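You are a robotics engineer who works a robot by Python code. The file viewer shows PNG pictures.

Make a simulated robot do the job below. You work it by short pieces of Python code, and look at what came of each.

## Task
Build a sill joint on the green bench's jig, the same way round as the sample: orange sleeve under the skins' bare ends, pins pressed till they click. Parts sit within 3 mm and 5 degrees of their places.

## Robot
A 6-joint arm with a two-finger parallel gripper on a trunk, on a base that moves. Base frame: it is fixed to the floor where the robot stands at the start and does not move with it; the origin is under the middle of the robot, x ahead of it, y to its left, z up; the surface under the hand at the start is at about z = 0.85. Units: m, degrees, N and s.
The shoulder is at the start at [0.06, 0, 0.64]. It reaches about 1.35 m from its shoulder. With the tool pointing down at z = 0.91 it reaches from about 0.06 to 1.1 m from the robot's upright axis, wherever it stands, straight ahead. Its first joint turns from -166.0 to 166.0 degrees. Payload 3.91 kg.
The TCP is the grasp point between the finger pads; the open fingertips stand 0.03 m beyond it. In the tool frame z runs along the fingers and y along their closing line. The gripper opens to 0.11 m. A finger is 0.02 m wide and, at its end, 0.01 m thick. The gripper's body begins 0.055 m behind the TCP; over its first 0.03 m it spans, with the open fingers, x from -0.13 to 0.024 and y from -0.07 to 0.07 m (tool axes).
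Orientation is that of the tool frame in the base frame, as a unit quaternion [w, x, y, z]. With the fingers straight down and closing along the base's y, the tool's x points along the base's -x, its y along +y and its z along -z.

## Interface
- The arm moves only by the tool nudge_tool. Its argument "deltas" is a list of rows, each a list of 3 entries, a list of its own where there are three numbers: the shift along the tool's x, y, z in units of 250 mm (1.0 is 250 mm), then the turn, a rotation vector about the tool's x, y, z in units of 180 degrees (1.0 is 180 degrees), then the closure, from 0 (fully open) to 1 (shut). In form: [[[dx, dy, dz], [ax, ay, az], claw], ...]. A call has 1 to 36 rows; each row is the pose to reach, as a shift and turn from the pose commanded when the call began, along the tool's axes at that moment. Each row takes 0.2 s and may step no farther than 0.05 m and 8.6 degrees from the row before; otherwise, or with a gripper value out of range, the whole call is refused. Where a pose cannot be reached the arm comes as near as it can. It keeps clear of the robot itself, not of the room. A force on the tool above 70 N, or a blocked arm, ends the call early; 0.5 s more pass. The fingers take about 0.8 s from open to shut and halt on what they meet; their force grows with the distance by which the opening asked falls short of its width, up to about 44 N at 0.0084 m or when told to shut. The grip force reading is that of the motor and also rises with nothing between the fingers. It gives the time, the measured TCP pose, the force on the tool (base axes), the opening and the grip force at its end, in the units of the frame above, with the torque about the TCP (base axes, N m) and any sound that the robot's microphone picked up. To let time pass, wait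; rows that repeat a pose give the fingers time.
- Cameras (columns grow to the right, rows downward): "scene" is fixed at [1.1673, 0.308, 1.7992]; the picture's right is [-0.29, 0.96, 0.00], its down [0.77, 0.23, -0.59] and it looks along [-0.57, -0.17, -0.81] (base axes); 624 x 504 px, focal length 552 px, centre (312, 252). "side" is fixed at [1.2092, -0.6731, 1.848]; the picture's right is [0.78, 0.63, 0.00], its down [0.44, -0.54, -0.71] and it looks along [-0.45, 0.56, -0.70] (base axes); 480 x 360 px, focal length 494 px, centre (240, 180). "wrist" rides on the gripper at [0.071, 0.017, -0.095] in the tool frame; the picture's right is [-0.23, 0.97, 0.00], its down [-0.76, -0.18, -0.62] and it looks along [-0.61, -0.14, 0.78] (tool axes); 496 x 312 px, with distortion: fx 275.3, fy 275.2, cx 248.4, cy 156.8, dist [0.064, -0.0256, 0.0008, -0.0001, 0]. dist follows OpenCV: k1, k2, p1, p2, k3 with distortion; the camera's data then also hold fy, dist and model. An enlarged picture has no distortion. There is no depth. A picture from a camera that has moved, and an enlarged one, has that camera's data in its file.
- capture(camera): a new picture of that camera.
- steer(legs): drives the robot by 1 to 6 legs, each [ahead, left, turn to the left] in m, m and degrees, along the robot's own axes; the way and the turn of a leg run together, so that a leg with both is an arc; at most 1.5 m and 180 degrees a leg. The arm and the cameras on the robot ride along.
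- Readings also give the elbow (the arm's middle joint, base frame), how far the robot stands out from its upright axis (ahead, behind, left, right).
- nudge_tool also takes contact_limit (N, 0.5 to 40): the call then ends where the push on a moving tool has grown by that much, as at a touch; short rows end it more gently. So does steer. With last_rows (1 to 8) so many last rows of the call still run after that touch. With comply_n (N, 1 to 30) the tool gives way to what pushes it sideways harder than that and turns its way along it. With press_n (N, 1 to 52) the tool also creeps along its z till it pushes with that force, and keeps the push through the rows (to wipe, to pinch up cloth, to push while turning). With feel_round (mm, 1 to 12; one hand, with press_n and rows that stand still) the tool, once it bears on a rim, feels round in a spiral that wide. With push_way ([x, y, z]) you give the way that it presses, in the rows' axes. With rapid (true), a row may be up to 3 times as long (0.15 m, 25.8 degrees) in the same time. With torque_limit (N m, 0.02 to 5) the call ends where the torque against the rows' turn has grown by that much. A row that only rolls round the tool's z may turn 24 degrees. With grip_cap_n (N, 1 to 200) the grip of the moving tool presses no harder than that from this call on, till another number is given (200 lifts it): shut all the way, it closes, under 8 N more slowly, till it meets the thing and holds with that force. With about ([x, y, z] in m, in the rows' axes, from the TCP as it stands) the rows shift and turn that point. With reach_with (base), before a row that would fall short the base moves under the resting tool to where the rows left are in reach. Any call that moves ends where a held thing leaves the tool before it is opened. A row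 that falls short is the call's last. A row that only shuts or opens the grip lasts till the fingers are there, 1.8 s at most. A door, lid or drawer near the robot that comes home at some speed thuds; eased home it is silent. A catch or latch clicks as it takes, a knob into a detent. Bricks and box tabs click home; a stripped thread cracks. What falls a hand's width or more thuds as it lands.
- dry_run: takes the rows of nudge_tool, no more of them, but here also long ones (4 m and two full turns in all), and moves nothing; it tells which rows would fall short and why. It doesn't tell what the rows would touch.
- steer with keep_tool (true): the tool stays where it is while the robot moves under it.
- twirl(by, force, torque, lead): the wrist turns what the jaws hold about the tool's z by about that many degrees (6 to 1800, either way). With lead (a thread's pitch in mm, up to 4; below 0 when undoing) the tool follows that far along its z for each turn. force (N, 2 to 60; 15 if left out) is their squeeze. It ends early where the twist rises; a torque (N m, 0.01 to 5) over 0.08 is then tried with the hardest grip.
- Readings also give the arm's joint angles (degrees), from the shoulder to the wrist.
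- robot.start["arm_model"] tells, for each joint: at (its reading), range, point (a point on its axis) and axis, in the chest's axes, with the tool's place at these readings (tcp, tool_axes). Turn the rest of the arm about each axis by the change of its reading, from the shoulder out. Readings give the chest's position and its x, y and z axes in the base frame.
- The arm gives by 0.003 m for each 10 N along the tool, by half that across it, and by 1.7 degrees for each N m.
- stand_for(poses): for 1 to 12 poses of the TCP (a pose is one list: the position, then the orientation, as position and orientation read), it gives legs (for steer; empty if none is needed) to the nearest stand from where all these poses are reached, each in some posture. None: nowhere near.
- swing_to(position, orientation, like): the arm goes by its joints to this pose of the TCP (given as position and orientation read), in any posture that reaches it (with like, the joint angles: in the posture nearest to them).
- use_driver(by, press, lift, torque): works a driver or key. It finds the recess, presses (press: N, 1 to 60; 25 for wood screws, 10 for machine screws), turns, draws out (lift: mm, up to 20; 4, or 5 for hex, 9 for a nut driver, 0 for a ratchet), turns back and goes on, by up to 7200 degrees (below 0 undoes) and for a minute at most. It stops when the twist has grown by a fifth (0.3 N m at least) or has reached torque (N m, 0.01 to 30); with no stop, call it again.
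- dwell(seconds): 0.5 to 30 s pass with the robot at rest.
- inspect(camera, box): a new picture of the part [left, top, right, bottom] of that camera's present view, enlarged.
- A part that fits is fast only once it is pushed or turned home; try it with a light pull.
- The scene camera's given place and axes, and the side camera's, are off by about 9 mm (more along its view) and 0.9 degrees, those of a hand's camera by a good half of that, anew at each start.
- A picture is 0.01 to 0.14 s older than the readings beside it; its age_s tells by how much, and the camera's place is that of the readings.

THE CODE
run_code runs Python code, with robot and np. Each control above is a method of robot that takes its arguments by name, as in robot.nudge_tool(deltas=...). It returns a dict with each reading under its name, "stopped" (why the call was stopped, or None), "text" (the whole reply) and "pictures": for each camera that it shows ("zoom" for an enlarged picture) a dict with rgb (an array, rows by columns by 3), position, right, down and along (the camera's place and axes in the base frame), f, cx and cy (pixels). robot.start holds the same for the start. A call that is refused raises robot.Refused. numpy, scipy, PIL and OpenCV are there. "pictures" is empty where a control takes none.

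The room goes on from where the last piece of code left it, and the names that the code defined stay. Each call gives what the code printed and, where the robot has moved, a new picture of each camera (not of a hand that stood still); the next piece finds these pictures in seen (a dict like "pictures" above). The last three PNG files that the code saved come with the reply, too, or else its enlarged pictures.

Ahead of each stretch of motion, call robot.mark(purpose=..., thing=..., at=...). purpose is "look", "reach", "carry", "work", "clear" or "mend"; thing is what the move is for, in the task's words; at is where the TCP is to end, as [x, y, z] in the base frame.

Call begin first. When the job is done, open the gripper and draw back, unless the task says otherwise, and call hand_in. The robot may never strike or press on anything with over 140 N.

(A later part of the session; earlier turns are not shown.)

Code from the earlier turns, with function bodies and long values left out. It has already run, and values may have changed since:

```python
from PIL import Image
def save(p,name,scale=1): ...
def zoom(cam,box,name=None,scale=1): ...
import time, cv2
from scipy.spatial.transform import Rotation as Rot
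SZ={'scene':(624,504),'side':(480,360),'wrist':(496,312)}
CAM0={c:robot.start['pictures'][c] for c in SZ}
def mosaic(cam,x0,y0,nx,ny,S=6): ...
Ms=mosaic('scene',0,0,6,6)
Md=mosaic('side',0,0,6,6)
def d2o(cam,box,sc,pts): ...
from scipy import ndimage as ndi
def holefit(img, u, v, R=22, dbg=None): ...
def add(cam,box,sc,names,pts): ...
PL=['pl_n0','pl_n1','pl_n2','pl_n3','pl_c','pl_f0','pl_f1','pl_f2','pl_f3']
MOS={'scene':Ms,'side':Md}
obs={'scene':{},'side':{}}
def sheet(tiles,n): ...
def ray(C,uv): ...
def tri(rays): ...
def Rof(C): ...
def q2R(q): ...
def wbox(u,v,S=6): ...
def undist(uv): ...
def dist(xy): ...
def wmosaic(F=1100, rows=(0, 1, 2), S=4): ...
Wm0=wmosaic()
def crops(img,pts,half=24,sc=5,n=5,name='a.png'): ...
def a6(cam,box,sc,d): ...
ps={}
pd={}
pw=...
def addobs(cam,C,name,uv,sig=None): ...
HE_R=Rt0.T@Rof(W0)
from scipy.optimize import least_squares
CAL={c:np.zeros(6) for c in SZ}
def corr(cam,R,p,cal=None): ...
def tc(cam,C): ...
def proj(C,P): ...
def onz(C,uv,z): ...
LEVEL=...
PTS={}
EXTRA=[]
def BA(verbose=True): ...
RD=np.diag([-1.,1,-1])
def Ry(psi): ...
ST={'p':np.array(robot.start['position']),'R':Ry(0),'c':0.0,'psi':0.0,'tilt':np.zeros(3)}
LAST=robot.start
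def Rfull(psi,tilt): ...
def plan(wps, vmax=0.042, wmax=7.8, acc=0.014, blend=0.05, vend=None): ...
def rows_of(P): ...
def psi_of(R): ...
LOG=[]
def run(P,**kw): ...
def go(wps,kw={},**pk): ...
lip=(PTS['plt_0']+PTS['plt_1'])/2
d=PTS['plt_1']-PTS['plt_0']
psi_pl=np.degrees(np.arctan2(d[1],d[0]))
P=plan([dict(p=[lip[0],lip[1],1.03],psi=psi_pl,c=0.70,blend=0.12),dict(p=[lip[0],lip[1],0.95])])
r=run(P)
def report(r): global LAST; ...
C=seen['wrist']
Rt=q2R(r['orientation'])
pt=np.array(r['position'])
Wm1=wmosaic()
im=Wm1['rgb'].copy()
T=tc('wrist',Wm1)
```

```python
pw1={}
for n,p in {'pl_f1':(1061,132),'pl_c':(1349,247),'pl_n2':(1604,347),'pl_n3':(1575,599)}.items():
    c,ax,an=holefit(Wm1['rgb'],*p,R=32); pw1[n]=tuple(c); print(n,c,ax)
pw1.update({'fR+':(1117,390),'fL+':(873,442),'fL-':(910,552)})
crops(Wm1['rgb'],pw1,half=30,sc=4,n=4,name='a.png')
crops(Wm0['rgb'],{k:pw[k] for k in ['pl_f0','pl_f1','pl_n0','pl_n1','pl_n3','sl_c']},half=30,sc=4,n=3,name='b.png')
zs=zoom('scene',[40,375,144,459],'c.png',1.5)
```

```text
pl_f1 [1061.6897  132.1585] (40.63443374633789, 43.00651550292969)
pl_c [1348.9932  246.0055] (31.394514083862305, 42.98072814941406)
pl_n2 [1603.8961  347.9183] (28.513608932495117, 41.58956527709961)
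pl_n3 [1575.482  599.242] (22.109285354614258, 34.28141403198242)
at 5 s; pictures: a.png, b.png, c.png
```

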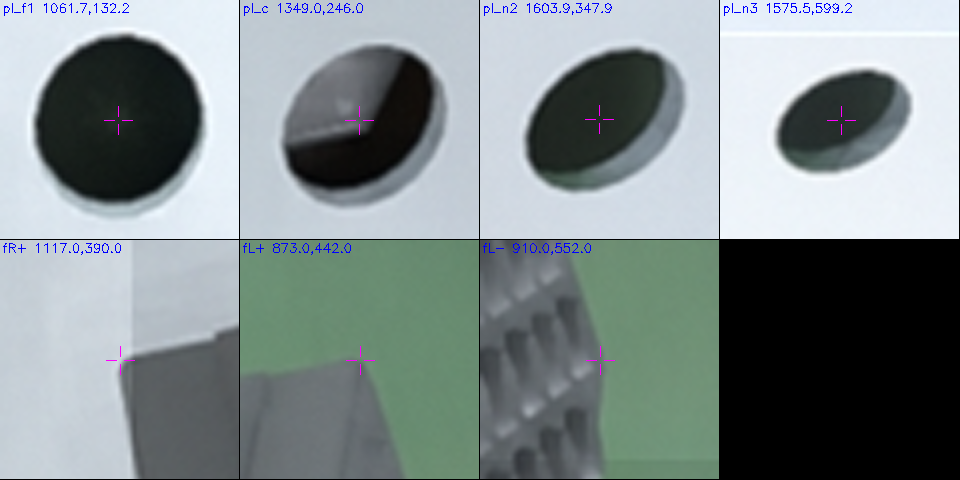

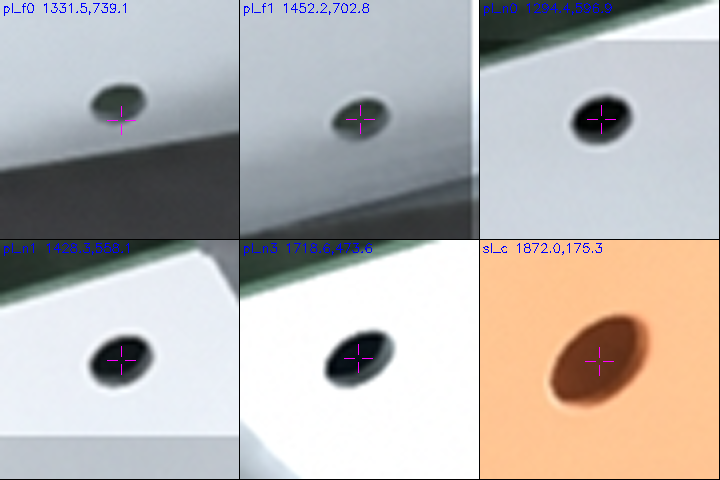

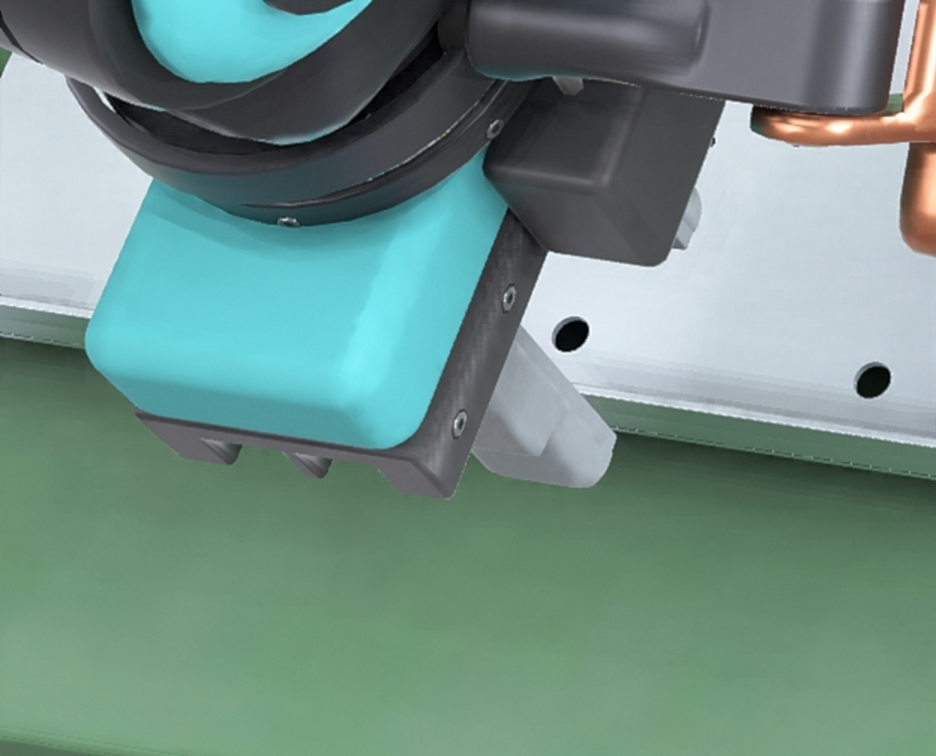

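```python
def holefit(img,u,v,R=22,frac=0.18):
    ox,oy=max(0,int(u)-3*R),max(0,int(v)-3*R)
    f=cv2.GaussianBlur(img[oy:int(v)+3*R,ox:int(u)+3*R].astype(np.float32),(0,0),0.6)
    c=np.array([u-ox,v-oy],float)
    for it in range(3):
        P=[]
        for a in np.linspace(0,2*np.pi,60,endpoint=False):
            rr=np.arange(0,R,0.25); xs=c[0]+rr*np.cos(a)-.5; ys=c[1]+rr*np.sin(a)-.5
            s=np.stack([ndi.map_coordinates(f[...,k],[ys,xs],order=1,mode='nearest') for k in range(3)],1)
            bg=np.median(s[-12:],0); d=np.linalg.norm(s-bg,axis=1); m=d.max(); th=max(14,frac*m)
            if m<th*1.2: continue
            i=np.where(d>th)[0][-1]
            h=max(0.5*d[max(0,i-8):i+1].max(),0.8*th)
            j=np.where(d[:i+6]>h)[0]
            if len(j)==0 or j[-1]+1>=len(rr): continue
            j=j[-1]; r=rr[j]+0.25*np.clip((d[j]-h)/(d[j]-d[j+1]+1e-9),0,1)
            P.append(c+r*np.array([np.cos(a),np.sin(a)]))
        P=np.array(P,np.float32)
        for k in range(4):
            e=cv2.fitEllipse(P); ce=np.array(e[0]); th=np.radians(e[2]); Rm=np.array([[np.cos(th),np.sin(th)],[-np.sin(th),np.cos(th)]])
            q=(P-ce)@Rm.T/(np.array(e[1])/2); res=np.abs(np.linalg.norm(q,axis=1)-1)
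            P=P[res<max(0.04,np.percentile(res,85))]
        c=ce
    return c+[ox,oy],e[1],e[2]
def htile(img,c,ax,an,n,half=20,sc=3):
    x0,y0=int(c[0])-half,int(c[1])-half
    pad=cv2.copyMakeBorder(img,half*2,half*2,half*2,half*2,cv2.BORDER_CONSTANT)
    t=cv2.resize(pad[y0+2*half:y0+4*half,x0+2*half:x0+4*half],None,fx=sc,fy=sc,interpolation=cv2.INTER_CUBIC)
    cv2.ellipse(t,(((c[0]-x0)*sc-.5,(c[1]-y0)*sc-.5),(ax[0]*sc,ax[1]*sc),an),(255,0,255),1)
    cv2.putText(t,n,(2,12),0,0.45,(0,0,255),1); return t
HEp=np.array([0.0706,0.0174,-0.0954]); _M=(HE_R+Rt.T@Rof(Wm1))/2; U_,_,V_=np.linalg.svd(_M); HER=U_@V_
VIEWS={}   # id -> prior tool pose
OBS=[]     # (cam, view, name, xy, sigma)
def addview(vid,C,r):
    Rc=Rof(C)@HER.T; pc=np.array(C['position'])-Rc@HEp
    VIEWS[vid]=dict(R=Rc,p=(pc+np.array(r['position']))/2,w=r['grip_width'],d=np.zeros(6),pr=np.array(r['position']),pc=pc)
def addobs(cam,C,name,uv,view=None,sig=None):
    xy=np.array([(uv[0]-C['cx'])/C['f'],(uv[1]-C['cy'])/C['f']])
    OBS.append((cam,view,name,xy,sig or (0.0007 if cam=='wrist' else 0.00025)))
tiles=[]
for c in obs:
    for n,p in obs[c].items():
        ce,ax,an=holefit(MOS[c],p[0]*6,p[1]*6,R=20 if c=='scene' else 15); tiles.append(htile(MOS[c],ce,ax,an,n)); 
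        if n.startswith('bk') and c=='scene': ce=ce
        addobs(c,CAM0[c],n,ce/6)
for n in ps:
    if n in pd and not n.startswith('slf'): addobs('scene',CAM0['scene'],n,np.array(ps[n])/6); addobs('side',CAM0['side'],n,np.array(pd[n])/6)
addview(0,Wm0,robot.start); addview(1,Wm1,LAST)
pw['pl_f0']=(1330.8,735.0); pw['pl_n0']=(1294.4,596.7)
for n in pw:
    if not n.startswith('slf'): addobs('wrist',Wm0,n,pw[n],0,0.0015 if n[0]=='f' else None)
for n in pw1:
    if n[0]=='p':
        ce,ax,an=holefit(Wm1['rgb'],*pw1[n],R=32); tiles.append(htile(Wm1['rgb'],ce,ax,an,n,30,2)); pw1[n]=ce
    addobs('wrist',Wm1,n,pw1[n],1,0.0015 if n[0]=='f' else None)
Image.fromarray(sheet(tiles,10)).save('a.png')
FING=np.array([0.0095,0.0,0.0297])
def fpt(n,w,F): return np.array([F[0]*(1 if n[2]=='+' else -1),(w/2+F[1])*(1 if n[1]=='R' else -1),F[2]])
def viewpose(v,d=None):
    V=VIEWS[v]; d=V['d'] if d is None else d
    return Rot.from_rotvec(d[3:]).as_matrix()@V['R'],V['p']+d[:3]
def handeye(cal=None):
    d=CAL['wrist'] if cal is None else cal
    return HER@Rot.from_rotvec(d[3:]).as_matrix(),HEp+HER@d[:3]
TPT={}  # tool-fixed points, names start with 'T'
def campose(cam,v,cal=None,d=None):
    if cam=='wrist':
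        R,p=viewpose(v,d); Rh,ph=handeye(None if cal is None else cal['wrist']); return R@Rh,p+R@ph
    return corr(cam,Rof(CAM0[cam]),CAM0[cam]['position'],cal)
def BA(verbose=True):
    global FING
    cnt={}
    for o in OBS: cnt[o[2]]=cnt.get(o[2],0)+1
    names=sorted(n for n in cnt if cnt[n]>=2 and n[:2] not in('fR','fL')); ix={n:i for i,n in enumerate(names)}
    O=[o for o in OBS if o[2] in ix or o[2][:2] in('fR','fL')]
    for n in names:
        if n not in PTS:
            rs=[]
            for cam,v,nm,xy,s in O:
                if nm==n:
                    R2,p2=campose(cam,v); d=R2@np.array([*xy,1]); d/=np.linalg.norm(d)
                    if n[0]=='T': Rv,pv=viewpose(v); p2=Rv.T@(p2-pv); d=Rv.T@d
                    rs.append((p2,d))
            PTS[n]=tri(rs)[0]
    cams=list(SZ); vs=list(VIEWS); nv=len(vs); o0=21+6*nv
    keys=sorted({(o[0],o[1] if o[0]=='wrist' else -1) for o in O},key=str); ki=np.array([keys.index((o[0],o[1] if o[0]=='wrist' else -1)) for o in O])
    XY=np.array([o[3] for o in O]); SG=np.array([o[4] for o in O]); pi=np.array([ix.get(o[2],0) for o in O]); tool=[i for i,o in enumerate(O) if o[2][0]=='T' or o[2] not in ix]
    def res(x):
        cal=dict(zip(cams,x[:18].reshape(3,6))); F=x[18:21]; dv=dict(zip(vs,x[21:o0].reshape(-1,6))); P=x[o0:].reshape(-1,3)
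        VP={v:viewpose(v,dv[v]) for v in vs}; Rh,ph=handeye(cal['wrist'])
        cp=[(VP[v][0]@Rh,VP[v][1]+VP[v][0]@ph) if c=='wrist' else campose(c,v,cal) for c,v in keys]
        Rg=np.array([c[0] for c in cp])[ki]; pg=np.array([c[1] for c in cp])[ki]
        X=P[pi].copy()
        for i in tool:
            o=O[i]; R,p=VP[o[1]]; X[i]=p+R@(X[i] if o[2] in ix else fpt(o[2],VIEWS[o[1]]['w'],F))
        q=np.einsum('nij,ni->nj',Rg,X-pg)
        r=[((q[:,:2]/q[:,2:]-XY)/SG[:,None]).ravel()]
        for c in cams: r.append(cal[c]/((0.55 if c=='wrist' else 1)*np.array([.005,.005,.009,.009,.009,.009])))
        r.append((F-[0.0095,0,0.0297])/[0.001,0.001,0.0005])
        for v in vs: r.append(dv[v]/np.array([.0008,.0008,.0008,.0015,.0015,.0015]))
        for L in LEVEL:
            z=np.array([P[ix[n],2] for n in L if n in ix]); r.append((z-z.mean())/0.0005)
        for fn in EXTRA: r.append(np.atleast_1d(fn(lambda n:P[ix[n]])))
        return np.concatenate(r)
    x0=np.concatenate([CAL[c] for c in cams]+[FING]+[VIEWS[v]['d'] for v in vs]+[PTS[n] for n in names])
    s=least_squares(res,x0,x_scale=0.001,loss='soft_l1',f_scale=2,max_nfev=25)
    for k,c in enumerate(cams): CAL[c]=s.x[6*k:6*k+6]
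    FING=s.x[18:21]
    for k,v in enumerate(vs): VIEWS[v]['d']=s.x[21+6*k:27+6*k]
    for n in names: PTS[n]=s.x[o0+3*ix[n]:o0+3+3*ix[n]]
    sd=np.sqrt(np.diag(np.linalg.inv(s.jac.T@s.jac))); r=s.fun[:2*len(O)].reshape(-1,2)
    if verbose:
        for k,c in enumerate(cams): print(c,(CAL[c][:3]*1000).round(1),np.degrees(CAL[c][3:]).round(2),'rms',np.sqrt((r[[o[0]==c for o in O]]**2).mean()).round(2),'sd',(sd[6*k:6*k+3]*1000).round(1))
        print('FING',FING)
        for v in vs[-6:]: print('view',v,(VIEWS[v]['d'][:3]*1000).round(1),np.degrees(VIEWS[v]['d'][3:]).round(2),'reading-fit',((VIEWS[v]['pr']-viewpose(v)[1])*1000).round(1))
        print('worst',[(O[i][0],O[i][1],O[i][2],r[i].round(1)) for i in np.argsort(-np.linalg.norm(r,axis=1))[:5]])
    return {n:sd[o0+3*ix[n]:o0+3+3*ix[n]]*1000 for n in names}
def TC(cam,C,v=None):
    R,p=campose(cam,v); D=dict(C); D.update(position=p,right=R[:,0],down=R[:,1],along=R[:,2]); return D
sd=BA()
for n in ['pl_c','pl_f0','pl_f3','pl_n0','plt_0','plt_1','plc_n0','plc_n1','pg_c','pg_n0','pg_f3','j_n1','j_f0','ht_n0','ht_n3','ht_f0','pin0','pin3']: print(n,PTS[n],sd[n].round(1))
print(np.linalg.norm(PTS['pl_f0']-PTS['pl_f3'])/3,np.linalg.norm(PTS['pl_f0']-PTS['pl_n0']),np.linalg.norm(PTS['plc_n0']-PTS['plc_n1']))
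```

```text
scene [ 6.9 -1.2  3.1] [0.09 0.71 0.16] rms 0.46 sd [2.8 2.8 2.5]
side [ 5.4  0.7 -4.6] [-0.37 -0.37  0.19] rms 0.77 sd [2.6 2.4 2.7]
wrist [ -2.6   2.7 -14.9] [0.16 0.25 0.05] rms 0.34 sd [0.4 0.5 0.8]
FING [0.0096 0.0008 0.0298]
view 0 [ 0.1  0.  -0. ] [ 0.05  0.01 -0.06] reading-fit [-0.3 -0.6 -0. ]
view 1 [-0.2 -0.2  0. ] [-0.01  0.    0.03] reading-fit [ 0.1 -0.1 -0.3]
worst [('side', None, 'rd_f1', array([4.2, 3.1])), ('side', None, 'rd_f0', array([1.6, 3. ])), ('scene', None, 'rd_f1', array([ 0.2, -3. ])), ('side', None, 'bk_f1', array([1.2, 2.2])), ('scene', None, 'rd_f0', array([ 0.4, -1.7]))]
pl_c [ 0.8843 -0.0943  0.8667] [0.7 0.8 1.4]
pl_f0 [ 0.9419 -0.177   0.8666] [0.8 0.8 1.5]
pl_f3 [0.9177 0.0008 0.8668] [0.8 0.9 1.5]
pl_n0 [ 0.8508 -0.1895  0.8665] [0.8 0.7 1.4]
plt_0 [ 0.966  -0.2441  0.8839] [0.9 0.8 1.5]
plt_1 [0.9232 0.072  0.8845] [0.9 1.  1.5]
plc_n0 [ 0.8483 -0.2604  0.8664] [0.8 0.7 1.4]
plc_n1 [0.8054 0.0561 0.8667] [0.8 1.  1.5]
pg_c [0.5103 0.1367 0.9288] [1.3 1.3 1.5]
pg_n0 [0.4769 0.0416 0.8847] [1.3 1.2 1.5]
pg_f3 [0.5436 0.232  0.8848] [1.4 1.4 1.5]
j_n1 [0.4687 0.1009 0.8688] [1.3 1.3 1.5]
j_f0 [0.5679 0.054  0.8688] [1.1 1.1 1.5]
ht_n0 [0.6012 0.3657 0.8529] [1.6 1.7 1.6]
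ht_n3 [0.5792 0.5443 0.8529] [2.  2.2 1.7]
ht_f0 [0.6925 0.3768 0.8529] [1.4 1.7 1.6]
pin0 [ 0.5651 -0.2667  0.9343] [1.  0.9 1.4]
pin3 [ 0.5482 -0.1421  0.9345] [1.  0.9 1.4]
0.059833470450998384 0.0918907381068731 0.3194042752426293
at 5 s; pictures: a.png
```

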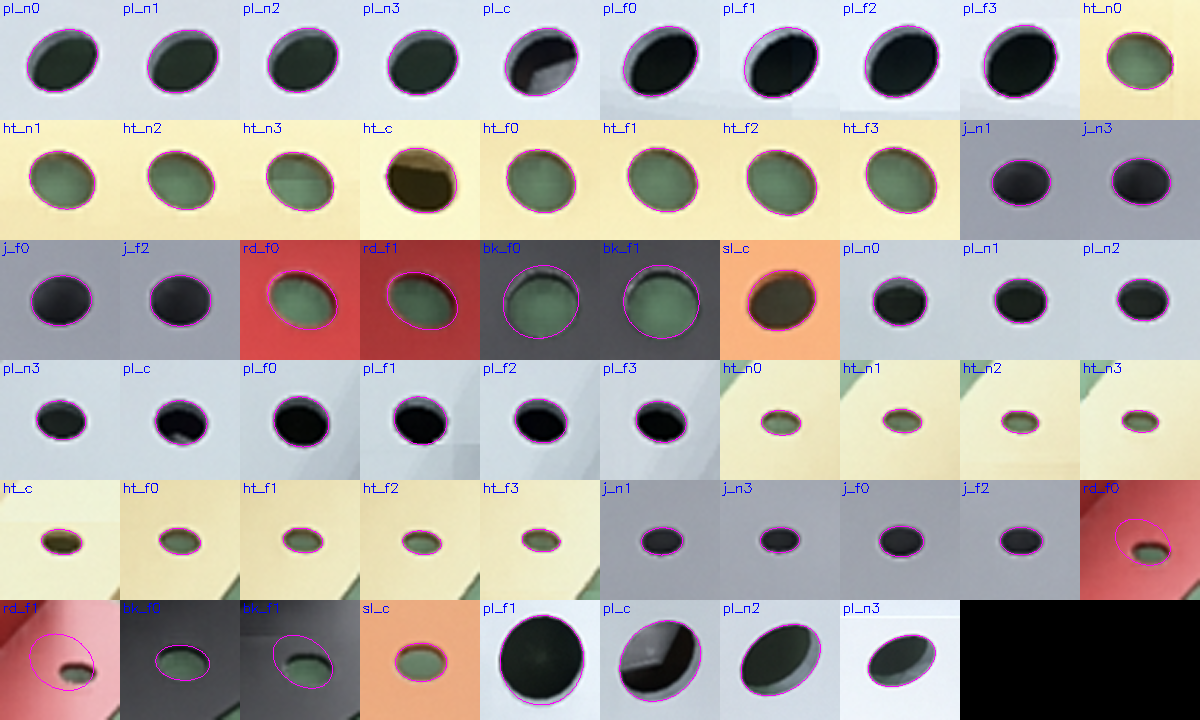

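```python
for i,o in enumerate(OBS):
    if o[0]=='side' and o[2] in('rd_f0','rd_f1','bk_f1'):
        uv=obs['side'][o[2]]; C=CAM0['side']; OBS[i]=(o[0],o[1],o[2],np.array([(uv[0]-C['cx'])/C['f'],(uv[1]-C['cy'])/C['f']]),o[4])
sd=BA()
lip=(PTS['plt_0']+PTS['plt_1'])/2; d=PTS['pl_f3']+PTS['pl_n3']-PTS['pl_f0']-PTS['pl_n0']; psi_pl=np.degrees(np.arctan2(d[1],d[0]))
zpl=np.mean([PTS[n][2] for n in PL]); Rv,pv=viewpose(1)
tgt=np.array([lip[0],lip[1],zpl+0.0025+FING[2]]); print(lip,psi_pl,zpl,pv,psi_of(Rv),tgt)
dp=tgt-pv; dpsi=psi_pl-psi_of(Rv); print(dp,dpsi)
P=plan([dict(p=ST['p']+dp,psi=ST['psi']+dpsi,c=0.80)],vmax=0.02,acc=0.008)
k=P[-1].copy(); k[4]=1.0
P=np.vstack([P,P[-1],k,k])
robot.mark(purpose='reach',thing='silver base plate',at=[float(x) for x in tgt])
r=run(P)
```

```text
scene [ 9.3 -2.1  4.1] [0.01 0.58 0.25] rms 0.18 sd [2.8 2.8 2.5]
side [ 4.6  0.5 -3.6] [-0.39 -0.32  0.19] rms 0.24 sd [2.6 2.3 2.7]
wrist [ -2.5   2.6 -14.9] [0.14 0.22 0.03] rms 0.34 sd [0.4 0.5 0.8]
FING [0.0096 0.0008 0.0298]
view 0 [0.2 0.1 0. ] [ 0.05  0.01 -0.04] reading-fit [-0.4 -0.7 -0.1]
view 1 [-0.2 -0.3 -0.1] [-0.01 -0.    0.02] reading-fit [ 0.1  0.  -0.2]
worst [('wrist', 0, 'fR-', array([-0.1, -1. ])), ('side', None, 'slt_a', array([-0.9, -0.4])), ('wrist', 0, 'slt_c', array([ 0., -1.])), ('scene', None, 'slt_c', array([-0.8,  0.4])), ('side', None, 'plt_0', array([-0.7, -0.5]))]
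[ 0.9446 -0.0862  0.8843] 97.72396603162603 0.8666756518986737 [ 0.946  -0.0866  0.9525] 97.74615517033965 [ 0.9446 -0.0862  0.899 ]
[-0.0014  0.0005 -0.0535] -0.022189138713613943
t 7.1 pos [0.9447, -0.0862, 0.898] meas-cmd mm [-0.1  0.6  1.5] rot err [0.24 0.1  0.18] F [-0.2, 0.2, -0.4] M [-0.09, -0.07, 0.01] w 0.0016 gf 43.8 stopped None
{'mean force': [0.08, -0.07, 0.03]}
at 7 s; pictures: scene, wrist, side
```

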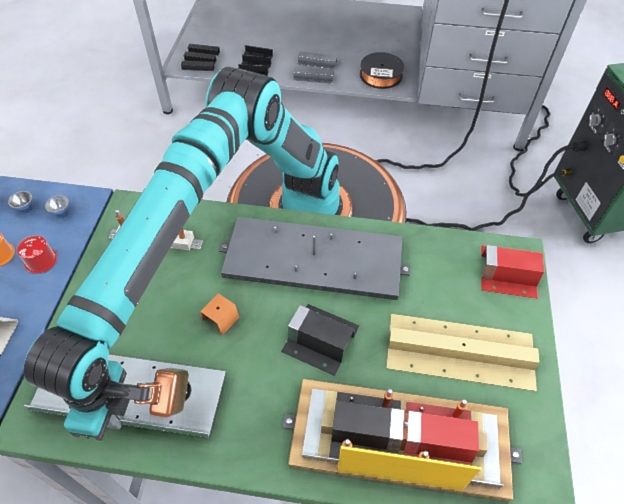

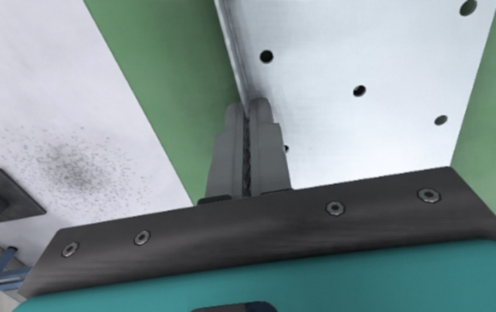

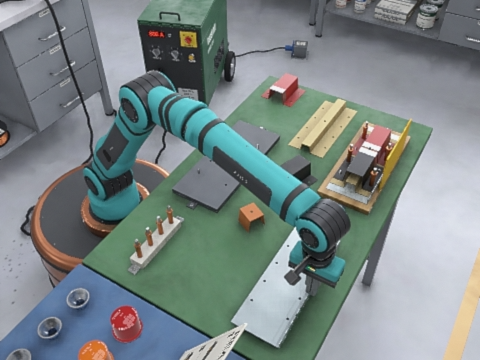

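```python
def curtool(r=None,C=None):
    r=r or LAST; C=C or robot.capture(camera='wrist')['pictures']['wrist']
    Rc=Rof(C)@HER.T; pc=np.array(C['position'])-Rc@HEp
    return Rc,(pc+np.array(r['position']))/2
def camnow(cam,T):
    if cam=='wrist':
        Rh,ph=handeye(); return T[0]@Rh,T[1]+T[0]@ph
    return campose(cam,None)
def look(cam,P,T=None,S=6):
    # enlarged picture round world point P, with the calibrated pose
    R,p=camnow(cam,T); q=R.T@(np.asarray(P)-p); xy=q[:2]/q[2]; W,H=SZ[cam]
    uv=dist(xy) if cam=='wrist' else np.array([CAM0[cam]['cx'],CAM0[cam]['cy']])+CAM0[cam]['f']*xy
    if not(0<uv[0]<W and 0<uv[1]<H): return None
    w,h=W/S,H/S; l=min(max(uv[0]-w/2,0),W-w); t=min(max(uv[1]-h/2,0),H-h)
    z=dict(robot.inspect(camera=cam,box=[float(l),float(t),float(l+w),float(t+h)])['pictures']['zoom'])
    z.update(position=p,right=R[:,0],down=R[:,1],along=R[:,2],cam=cam,depth=q[2]); return z
def findholes(cam,pts,T=None,dia=0.008,S=None,tiles=None,seek=0.004):
    out={}
    for n,P in pts.items():
        z=look(cam,P,T,S or (4 if cam=='wrist' else 6))
        if z is None: continue
        uv=proj(z,P); rp=z['f']*dia/2/z['depth']; R=int(rp*1.55+2)
        try:
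            c=uv
            if seek:
                g=z['rgb'].astype(np.float32); s=int(z['f']*seek/z['depth'])
                a=cv2.GaussianBlur(g,(0,0),rp*0.5); b=cv2.medianBlur(z['rgb'],int(rp*2.5)*2+1).astype(np.float32)
                dd=np.linalg.norm(a-b,axis=2); yy,xx=np.mgrid[:dd.shape[0],:dd.shape[1]]
                dd=dd*np.exp(-((xx-uv[0])**2+(yy-uv[1])**2)/(2*(1.2*s)**2)); iy,ix_=np.unravel_index(dd.argmax(),dd.shape); c=np.array([ix_+.5,iy+.5])
            c,ax,an=holefit(z['rgb'],c[0],c[1],R=R)
        except Exception as e: c,ax,an=uv,(2,2),0
        out[n]=np.array([(c[0]-z['cx'])/z['f'],(c[1]-z['cy'])/z['f']])
        if tiles is not None:
            half=int(R*1.5); t=htile(z['rgb'],c,ax,an,'',half,4); t=cv2.resize(t,(150,150),interpolation=cv2.INTER_AREA); cv2.putText(t,cam[:2]+' '+n,(2,12),0,0.45,(0,0,255),1); tiles.append(t)
    return out
def fitpose(model,ob,T,R0,p0,prior=(0.02,0.2),verbose=True):
    # ob: {cam:{name:xy}}
    L=[(c,n,xy) for c in ob for n,xy in ob[c].items()]; CP={c:camnow(c,T) for c in ob}
    def res(x):
        R=Rot.from_rotvec(x[3:]).as_matrix()@R0; r=[]
        for c,n,xy in L:
            q=CP[c][0].T@(p0+x[:3]+R@model[n]-CP[c][1]); r.append((q[:2]/q[2]-xy)/(0.0008 if c=='wrist' else 0.0004))
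        r.append(x/np.r_[[prior[0]]*3,np.broadcast_to(prior[1],3)]); return np.concatenate(r)
    s=least_squares(res,np.zeros(6),x_scale=0.001,loss='soft_l1',f_scale=2)
    if verbose: print('resid',[(c[:2],n,s.fun[2*i:2*i+2].round(1).tolist()) for i,(c,n,xy) in enumerate(L)]); print('sd',(np.sqrt(np.diag(np.linalg.inv(s.jac.T@s.jac)))*[1e3,1e3,1e3,57.3,57.3,57.3]).round(2))
    return Rot.from_rotvec(s.x[3:]).as_matrix()@R0,p0+s.x[:3]
GRID={f'{s}{i}':np.array([x,-0.09+0.06*i,0]) for s,x in(('n',-0.046),('f',0.046)) for i in range(4)}
PLM=dict(GRID,c=np.zeros(3))
def Rz(a): return Rot.from_euler('z',a,degrees=True).as_matrix()
def frame2d(model,pts):
    A=np.array([model[n] for n in pts]); B=np.array([pts[n] for n in pts]); a=A-A.mean(0); b=B-B.mean(0)
    th=np.degrees(np.arctan2((a[:,0]*b[:,1]-a[:,1]*b[:,0]).sum(),(a[:,:2]*b[:,:2]).sum())); p=B.mean(0)-Rz(th)@A.mean(0)
    return th,p,np.abs(A@Rz(th).T+p-B).max()
thp,pp,e=frame2d(PLM,{n:PTS['pl_'+n] for n in PLM}); print(thp,pp,e)
JM={'j_n1':GRID['n1'],'j_n3':GRID['n3'],'j_f0':GRID['f0'],'j_f2':GRID['f2'],'pg_c':np.array([0,0,0.06])}
JM.update({'pg_'+n:GRID[n]+[0,0,0.016] for n in('n0','n2','f1','f3')})
thj,pj,e=frame2d(JM,{n:PTS[n] for n in JM}); print(thj,pj,e)
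T=curtool(); tiles=[]
ob={'wrist':findholes('wrist',{n:pp+Rz(thp)@PLM[n] for n in('f1','c','n1','n2')},T,tiles=tiles)}
ob['side']=findholes('side',{n:pp+Rz(thp)@PLM[n] for n in('n0','n1','n2','f0')},T,tiles=tiles)
Image.fromarray(sheet(tiles,8)).save('a.png')
Rp,pp1=fitpose(PLM,{'wrist':ob['wrist']},T,Rz(thp),pp); print(pp1,Rot.from_matrix(Rp).as_euler('xyz',degrees=True),T[0].T@(pp1-T[1]))
Rp,pp1=fitpose(PLM,ob,T,Rz(thp),pp); print(pp1,Rot.from_matrix(Rp).as_euler('xyz',degrees=True),T[0].T@(pp1-T[1]))
```

```text
7.72921125205629 [ 0.8843 -0.0944  0.8667] 0.00023182380940339753
7.735972936512237 [0.5107 0.1368 0.8683] 0.00026687589320337213
resid [('wr', 'f1', [-0.2, 0.1]), ('wr', 'c', [0.2, -0.3]), ('wr', 'n1', [-0.0, 0.1]), ('wr', 'n2', [-0.0, 0.1])]
sd [0.12 0.15 0.4  0.27 0.4  0.13]
[ 0.8838 -0.0943  0.8656] [ 0.1184 -0.1515  7.5699] [-0.0005  0.0611  0.0328]
resid [('wr', 'f1', [0.1, 0.4]), ('wr', 'c', [0.4, -0.1]), ('wr', 'n1', [0.7, 0.5]), ('wr', 'n2', [-0.4, -0.0]), ('si', 'n0', [-0.1, 1.1]), ('si', 'n1', [0.4, 1.2]), ('si', 'n2', [0.9, 1.3]), ('si', 'f0', [0.1, 1.6])]
sd [0.12 0.14 0.36 0.25 0.35 0.11]
[ 0.8838 -0.0943  0.8657] [-0.0495 -0.174   7.5502] [-0.0005  0.0611  0.0328]
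at 7 s; pictures: a.png
```

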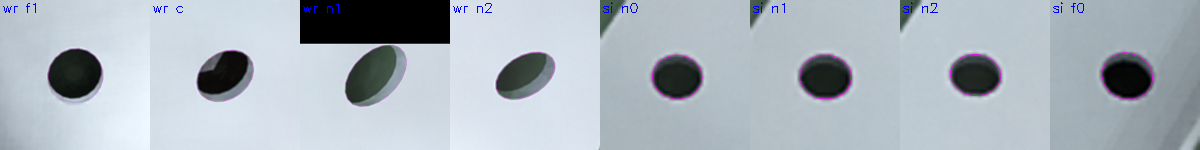

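```python
plT=(T[0].T@Rp,T[0].T@(pp1-T[1]))
dp=np.array([pj[0],pj[1],0.946])-pp1; dpsi=thj-7.56
p0=ST['p'].copy(); p1=p0+dp
P=plan([dict(p=p0+[0,0,0.11],blend=0.07),dict(p=p1+[0,0,0.035],psi=ST['psi']+dpsi,blend=0.08),dict(p=p1)],acc=0.009)
print(len(P)); print(P[:,:4])
robot.mark(purpose='carry',thing='silver base plate',at=[float(x) for x in T[1]+dp-[0,0,0.075]])
r=run(P)
```

```text
18
[[ 0.9448 -0.0868  0.9016 97.5198]
 [ 0.9448 -0.0868  0.9152 97.5198]
 [ 0.9448 -0.0868  0.9374 97.5198]
 [ 0.9409 -0.0844  0.9676 97.5216]
 [ 0.9206 -0.0718  0.9976 97.5312]
 [ 0.8881 -0.0517  1.0072 97.5465]
 [ 0.8543 -0.0307  1.0078 97.5625]
 [ 0.8205 -0.0097  1.0082 97.5784]
 [ 0.7867  0.0112  1.0087 97.5944]
 [ 0.7528  0.0322  1.0092 97.6103]
 [ 0.719   0.0531  1.0097 97.6263]
 [ 0.6852  0.0741  1.0102 97.6422]
 [ 0.6514  0.095   1.0107 97.6582]
 [ 0.618   0.1157  1.0101 97.6739]
 [ 0.5924  0.1316  1.0051 97.686 ]
 [ 0.5762  0.1416  0.9943 97.6937]
 [ 0.5718  0.1443  0.9819 97.6957]
 [ 0.5717  0.1444  0.9768 97.6958]]
t 11.3 pos [0.5714, 0.1476, 0.9785] meas-cmd mm [-0.3  3.2  1.7] rot err [ 0.01 -0.16  0.01] F [-0.8, 0.1, -5.9] M [0.06, -0.35, -0.06] w 0.0016 gf 43.9 stopped None
at 11 s; pictures: scene, wrist, side
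```

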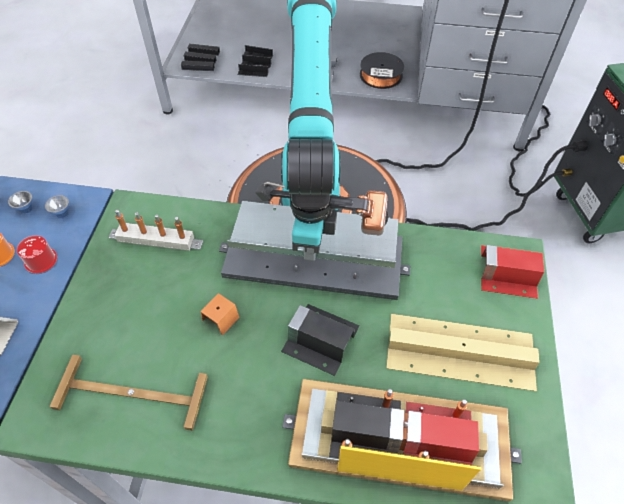

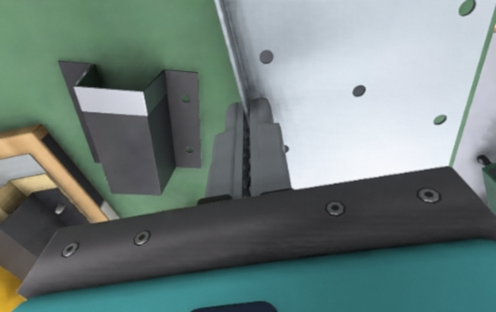

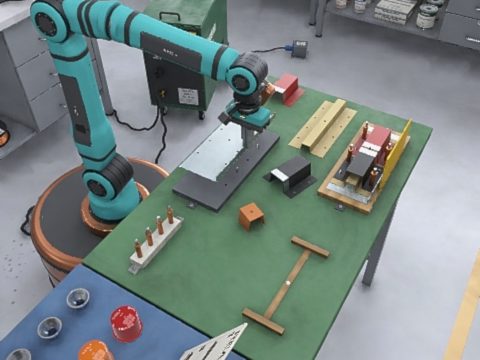

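```python
T=curtool(); Rp=T[0]@plT[0]; pp1=T[1]+T[0]@plT[1]; tiles=[]
W_=lambda ns:{n:pp1+Rp@PLM[n] for n in ns}
ob={'wrist':findholes('wrist',W_(('f1','c','n1','n2')),T,tiles=tiles)}
ob['side']=findholes('side',W_(('n0','n1','n2','c','f0','f1')),T,tiles=tiles)
ob['scene']=findholes('scene',W_(('n0','f0','f2','f3')),T,tiles=tiles)
Image.fromarray(sheet(tiles,7)).save('a.png')
for sel in(['wrist'],['side','scene'],list(ob)):
    R_,p_=fitpose(PLM,{c:ob[c] for c in sel},T,Rp,pp1); print(sel,p_,Rot.from_matrix(R_).as_euler('xyz',degrees=True),T[0].T@(p_-T[1]))
print(T[1],LAST['position'])
Wm2=wmosaic(); Image.fromarray(Wm2['rgb'][:950]).save('b.png')
z=zoom('scene',[215,185,415,305],'c.png',1.5)
```

```text
resid [('wr', 'f1', [-0.1, -0.1]), ('wr', 'c', [0.1, 0.1]), ('wr', 'n1', [-0.0, 0.1]), ('wr', 'n2', [0.0, -0.1])]
sd [0.12 0.15 0.4  0.27 0.4  0.13]
['wrist'] [0.511  0.1397 0.9451] [ 0.0586 -0.9242  7.605 ] [-0.0006  0.061   0.0332]
resid [('si', 'n0', [-0.4, 0.4]), ('si', 'n1', [-0.3, -0.0]), ('si', 'n2', [-0.3, -0.5]), ('si', 'c', [-0.1, 0.2]), ('si', 'f0', [-0.6, -0.8]), ('si', 'f1', [-0.3, -1.6]), ('sc', 'n0', [0.2, 0.1]), ('sc', 'f0', [-0.6, 1.4]), ('sc', 'f2', [-1.2, 0.6]), ('sc', 'f3', [1.4, 0.4])]
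sd [0.3  0.21 0.39 0.29 0.36 0.19]
['side', 'scene'] [0.5118 0.1392 0.9452] [ 0.1486 -0.5841  7.6304] [-0.0001  0.0603  0.0332]
resid [('wr', 'f1', [-0.7, -0.7]), ('wr', 'c', [-0.7, -0.5]), ('wr', 'n1', [-0.4, 0.0]), ('wr', 'n2', [0.3, -0.1]), ('si', 'n0', [-0.7, -0.3]), ('si', 'n1', [-0.7, -0.6]), ('si', 'n2', [-0.8, -0.9]), ('si', 'c', [-0.5, -0.4]), ('si', 'f0', [-1.0, -1.7]), ('si', 'f1', [-0.7, -2.3]), ('sc', 'n0', [1.5, -0.5]), ('sc', 'f0', [1.0, 0.6]), ('sc', 'f2', [0.3, -0.1]), ('sc', 'f3', [2.8, -0.2])]
sd [0.1  0.09 0.21 0.17 0.2  0.08]
['wrist', 'side', 'scene'] [0.5111 0.1397 0.9449] [ 0.0668 -0.5992  7.6746] [-0.0006  0.0609  0.0335]
[0.5714 0.1472 0.9786] [0.5714, 0.1476, 0.9785]
at 11 s; pictures: a.png, b.png, c.png
```

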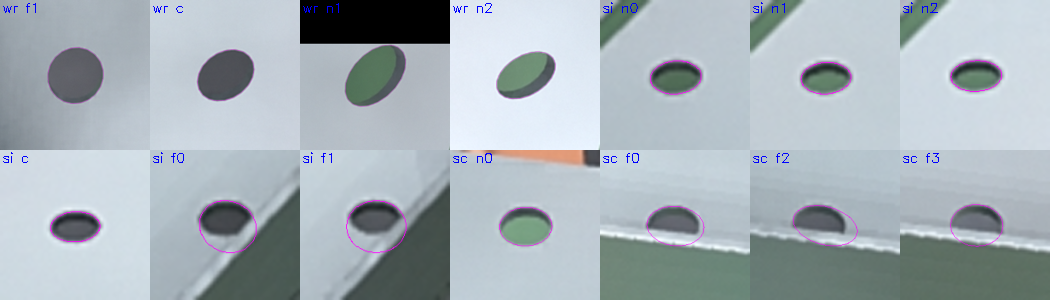

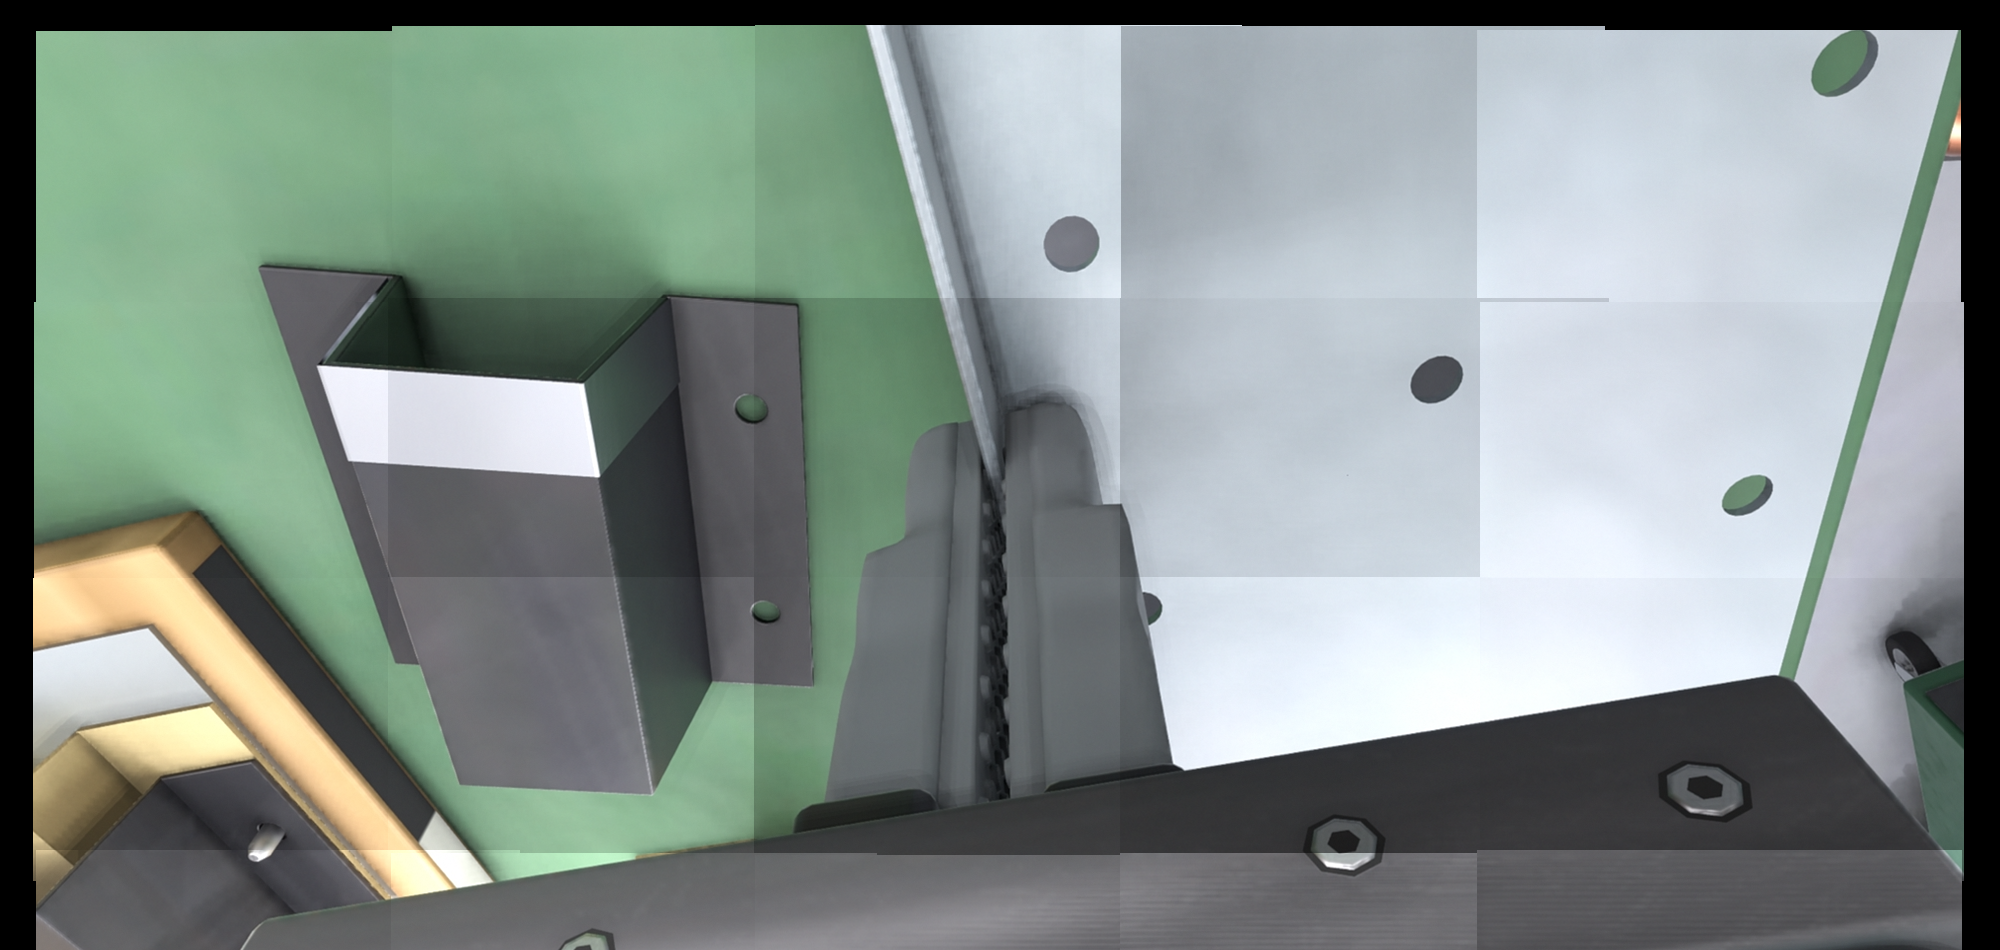

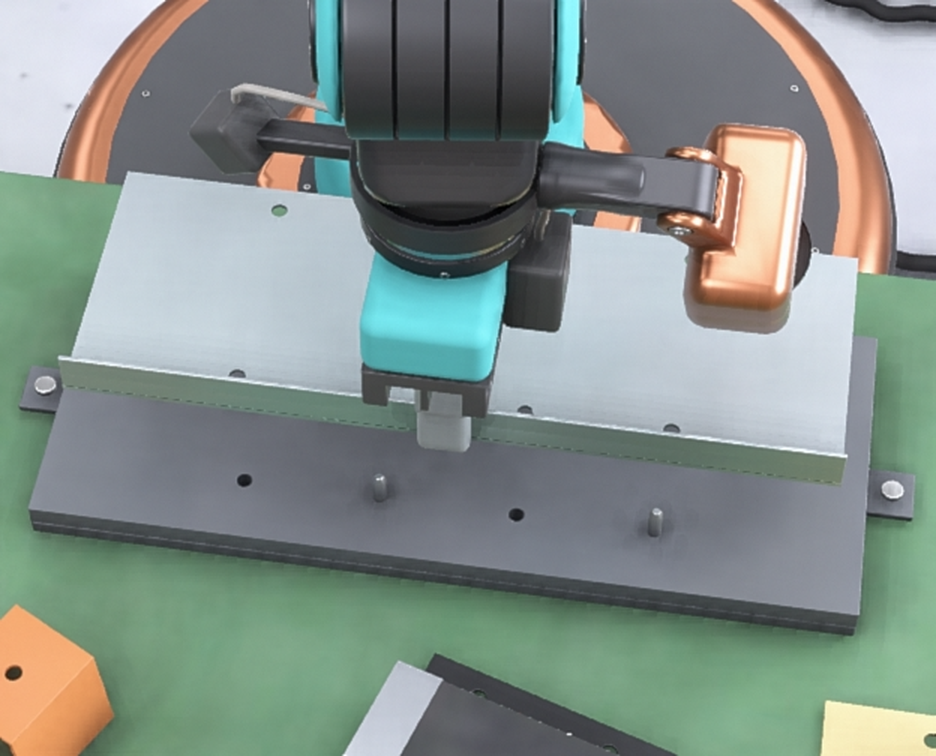

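```python
bs=a6('scene',[270,295,370,380],1.5,{'bkt_nb':(291,93),'bkt_fb':(186,274),'bkt_fp':(680,487),'bkt_np':(773,300),'bkf_nb':(361,79),'bkf_np':(821,271),'bkf_fb':(121,503),'bkf_fp':(604,717),'bkw_fb':(181,399),'bkw_fp':(657,603)})
bd=a6('side',[225,145,325,240],2,{'bkt_nb':(450,205),'bkt_fb':(543,273),'bkt_fp':(752,134),'bkt_np':(663,71),'bkf_nb':(385,243),'bkf_fb':(602,405),'bkf_fp':(807,264),'bkw_fb':(547,365),'bkw_fp':(752,225)})
bw={'bkf_fb':(260,267),'bkf_nb':(797,305),'bkf_np':(813,686),'bkt_fb':(319,366),'bkt_nb':(584,383),'bkt_np':(653,794),'bkt_fp':(461,784)}
crops(Ms,bs,half=15,sc=6,n=5,name='t1.png');crops(Md,bd,half=15,sc=6,n=5,name='t2.png');crops(Wm2['rgb'],bw,half=15,sc=6,n=5,name='t3.png')
Image.fromarray(np.vstack([np.array(Image.open(f't{i}.png')) for i in(1,2,3)])).save('a.png')
PLM.update({'cn0':np.array([-0.058,-0.16,0]),'cn1':np.array([-0.058,0.16,0])})
for n in('plc_n0','plc_n1','plt_0','plt_1'): print(n,Rz(thp).T@(PTS[n]-pp))
PLM['cn0']=Rz(thp).T@(PTS['plc_n0']-pp);PLM['cn1']=Rz(thp).T@(PTS['plc_n1']-pp);PLM['t0']=Rz(thp).T@(PTS['plt_0']-pp);PLM['t1']=Rz(thp).T@(PTS['plt_1']-pp)
def peek(items,T=None,half=15,sc=6,n=6,name='b.png'):
    TT=[];Z={}
    for cam,nm,P in items:
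        z=look(cam,P,T)
        if z is None: continue
        uv=proj(z,P); Z[(cam,nm)]=(z,uv)
        crops(z['rgb'],{cam[:2]+' '+nm:tuple(uv)},half=half,sc=sc,n=1,name='t1.png'); TT.append(np.array(Image.open('t1.png')))
    Image.fromarray(sheet(TT,n)).save(name); return Z
R_,p_=fitpose(PLM,{'side':{k:ob['side'][k] for k in('n0','n1','n2','c')},'scene':{'n0':ob['scene']['n0']}},T,Rp,pp1); print(p_,Rot.from_matrix(R_).as_euler('xyz',degrees=True))
Z=peek([(c,n,p_+R_@PLM[n]) for c in('scene','side') for n in('cn0','cn1','t0','t1')],T,n=4)
```

```text
plc_n0 [-0.0579 -0.1597 -0.    ]
plc_n1 [-0.0579  0.1597 -0.0002]
plt_0 [ 0.0608 -0.1594  0.0176]
plt_1 [0.0609 0.1596 0.0177]
resid [('si', 'n0', [-0.1, 0.0]), ('si', 'n1', [-0.0, 0.0]), ('si', 'n2', [-0.1, -0.0]), ('si', 'c', [0.2, -0.0]), ('sc', 'n0', [0.0, -0.0])]
sd [0.55 0.5  0.93 0.51 1.13 0.44]
[0.5119 0.1393 0.9453] [-0.1661 -0.9114  7.695 ]
at 11 s; pictures: a.png, t1.png, b.png
```

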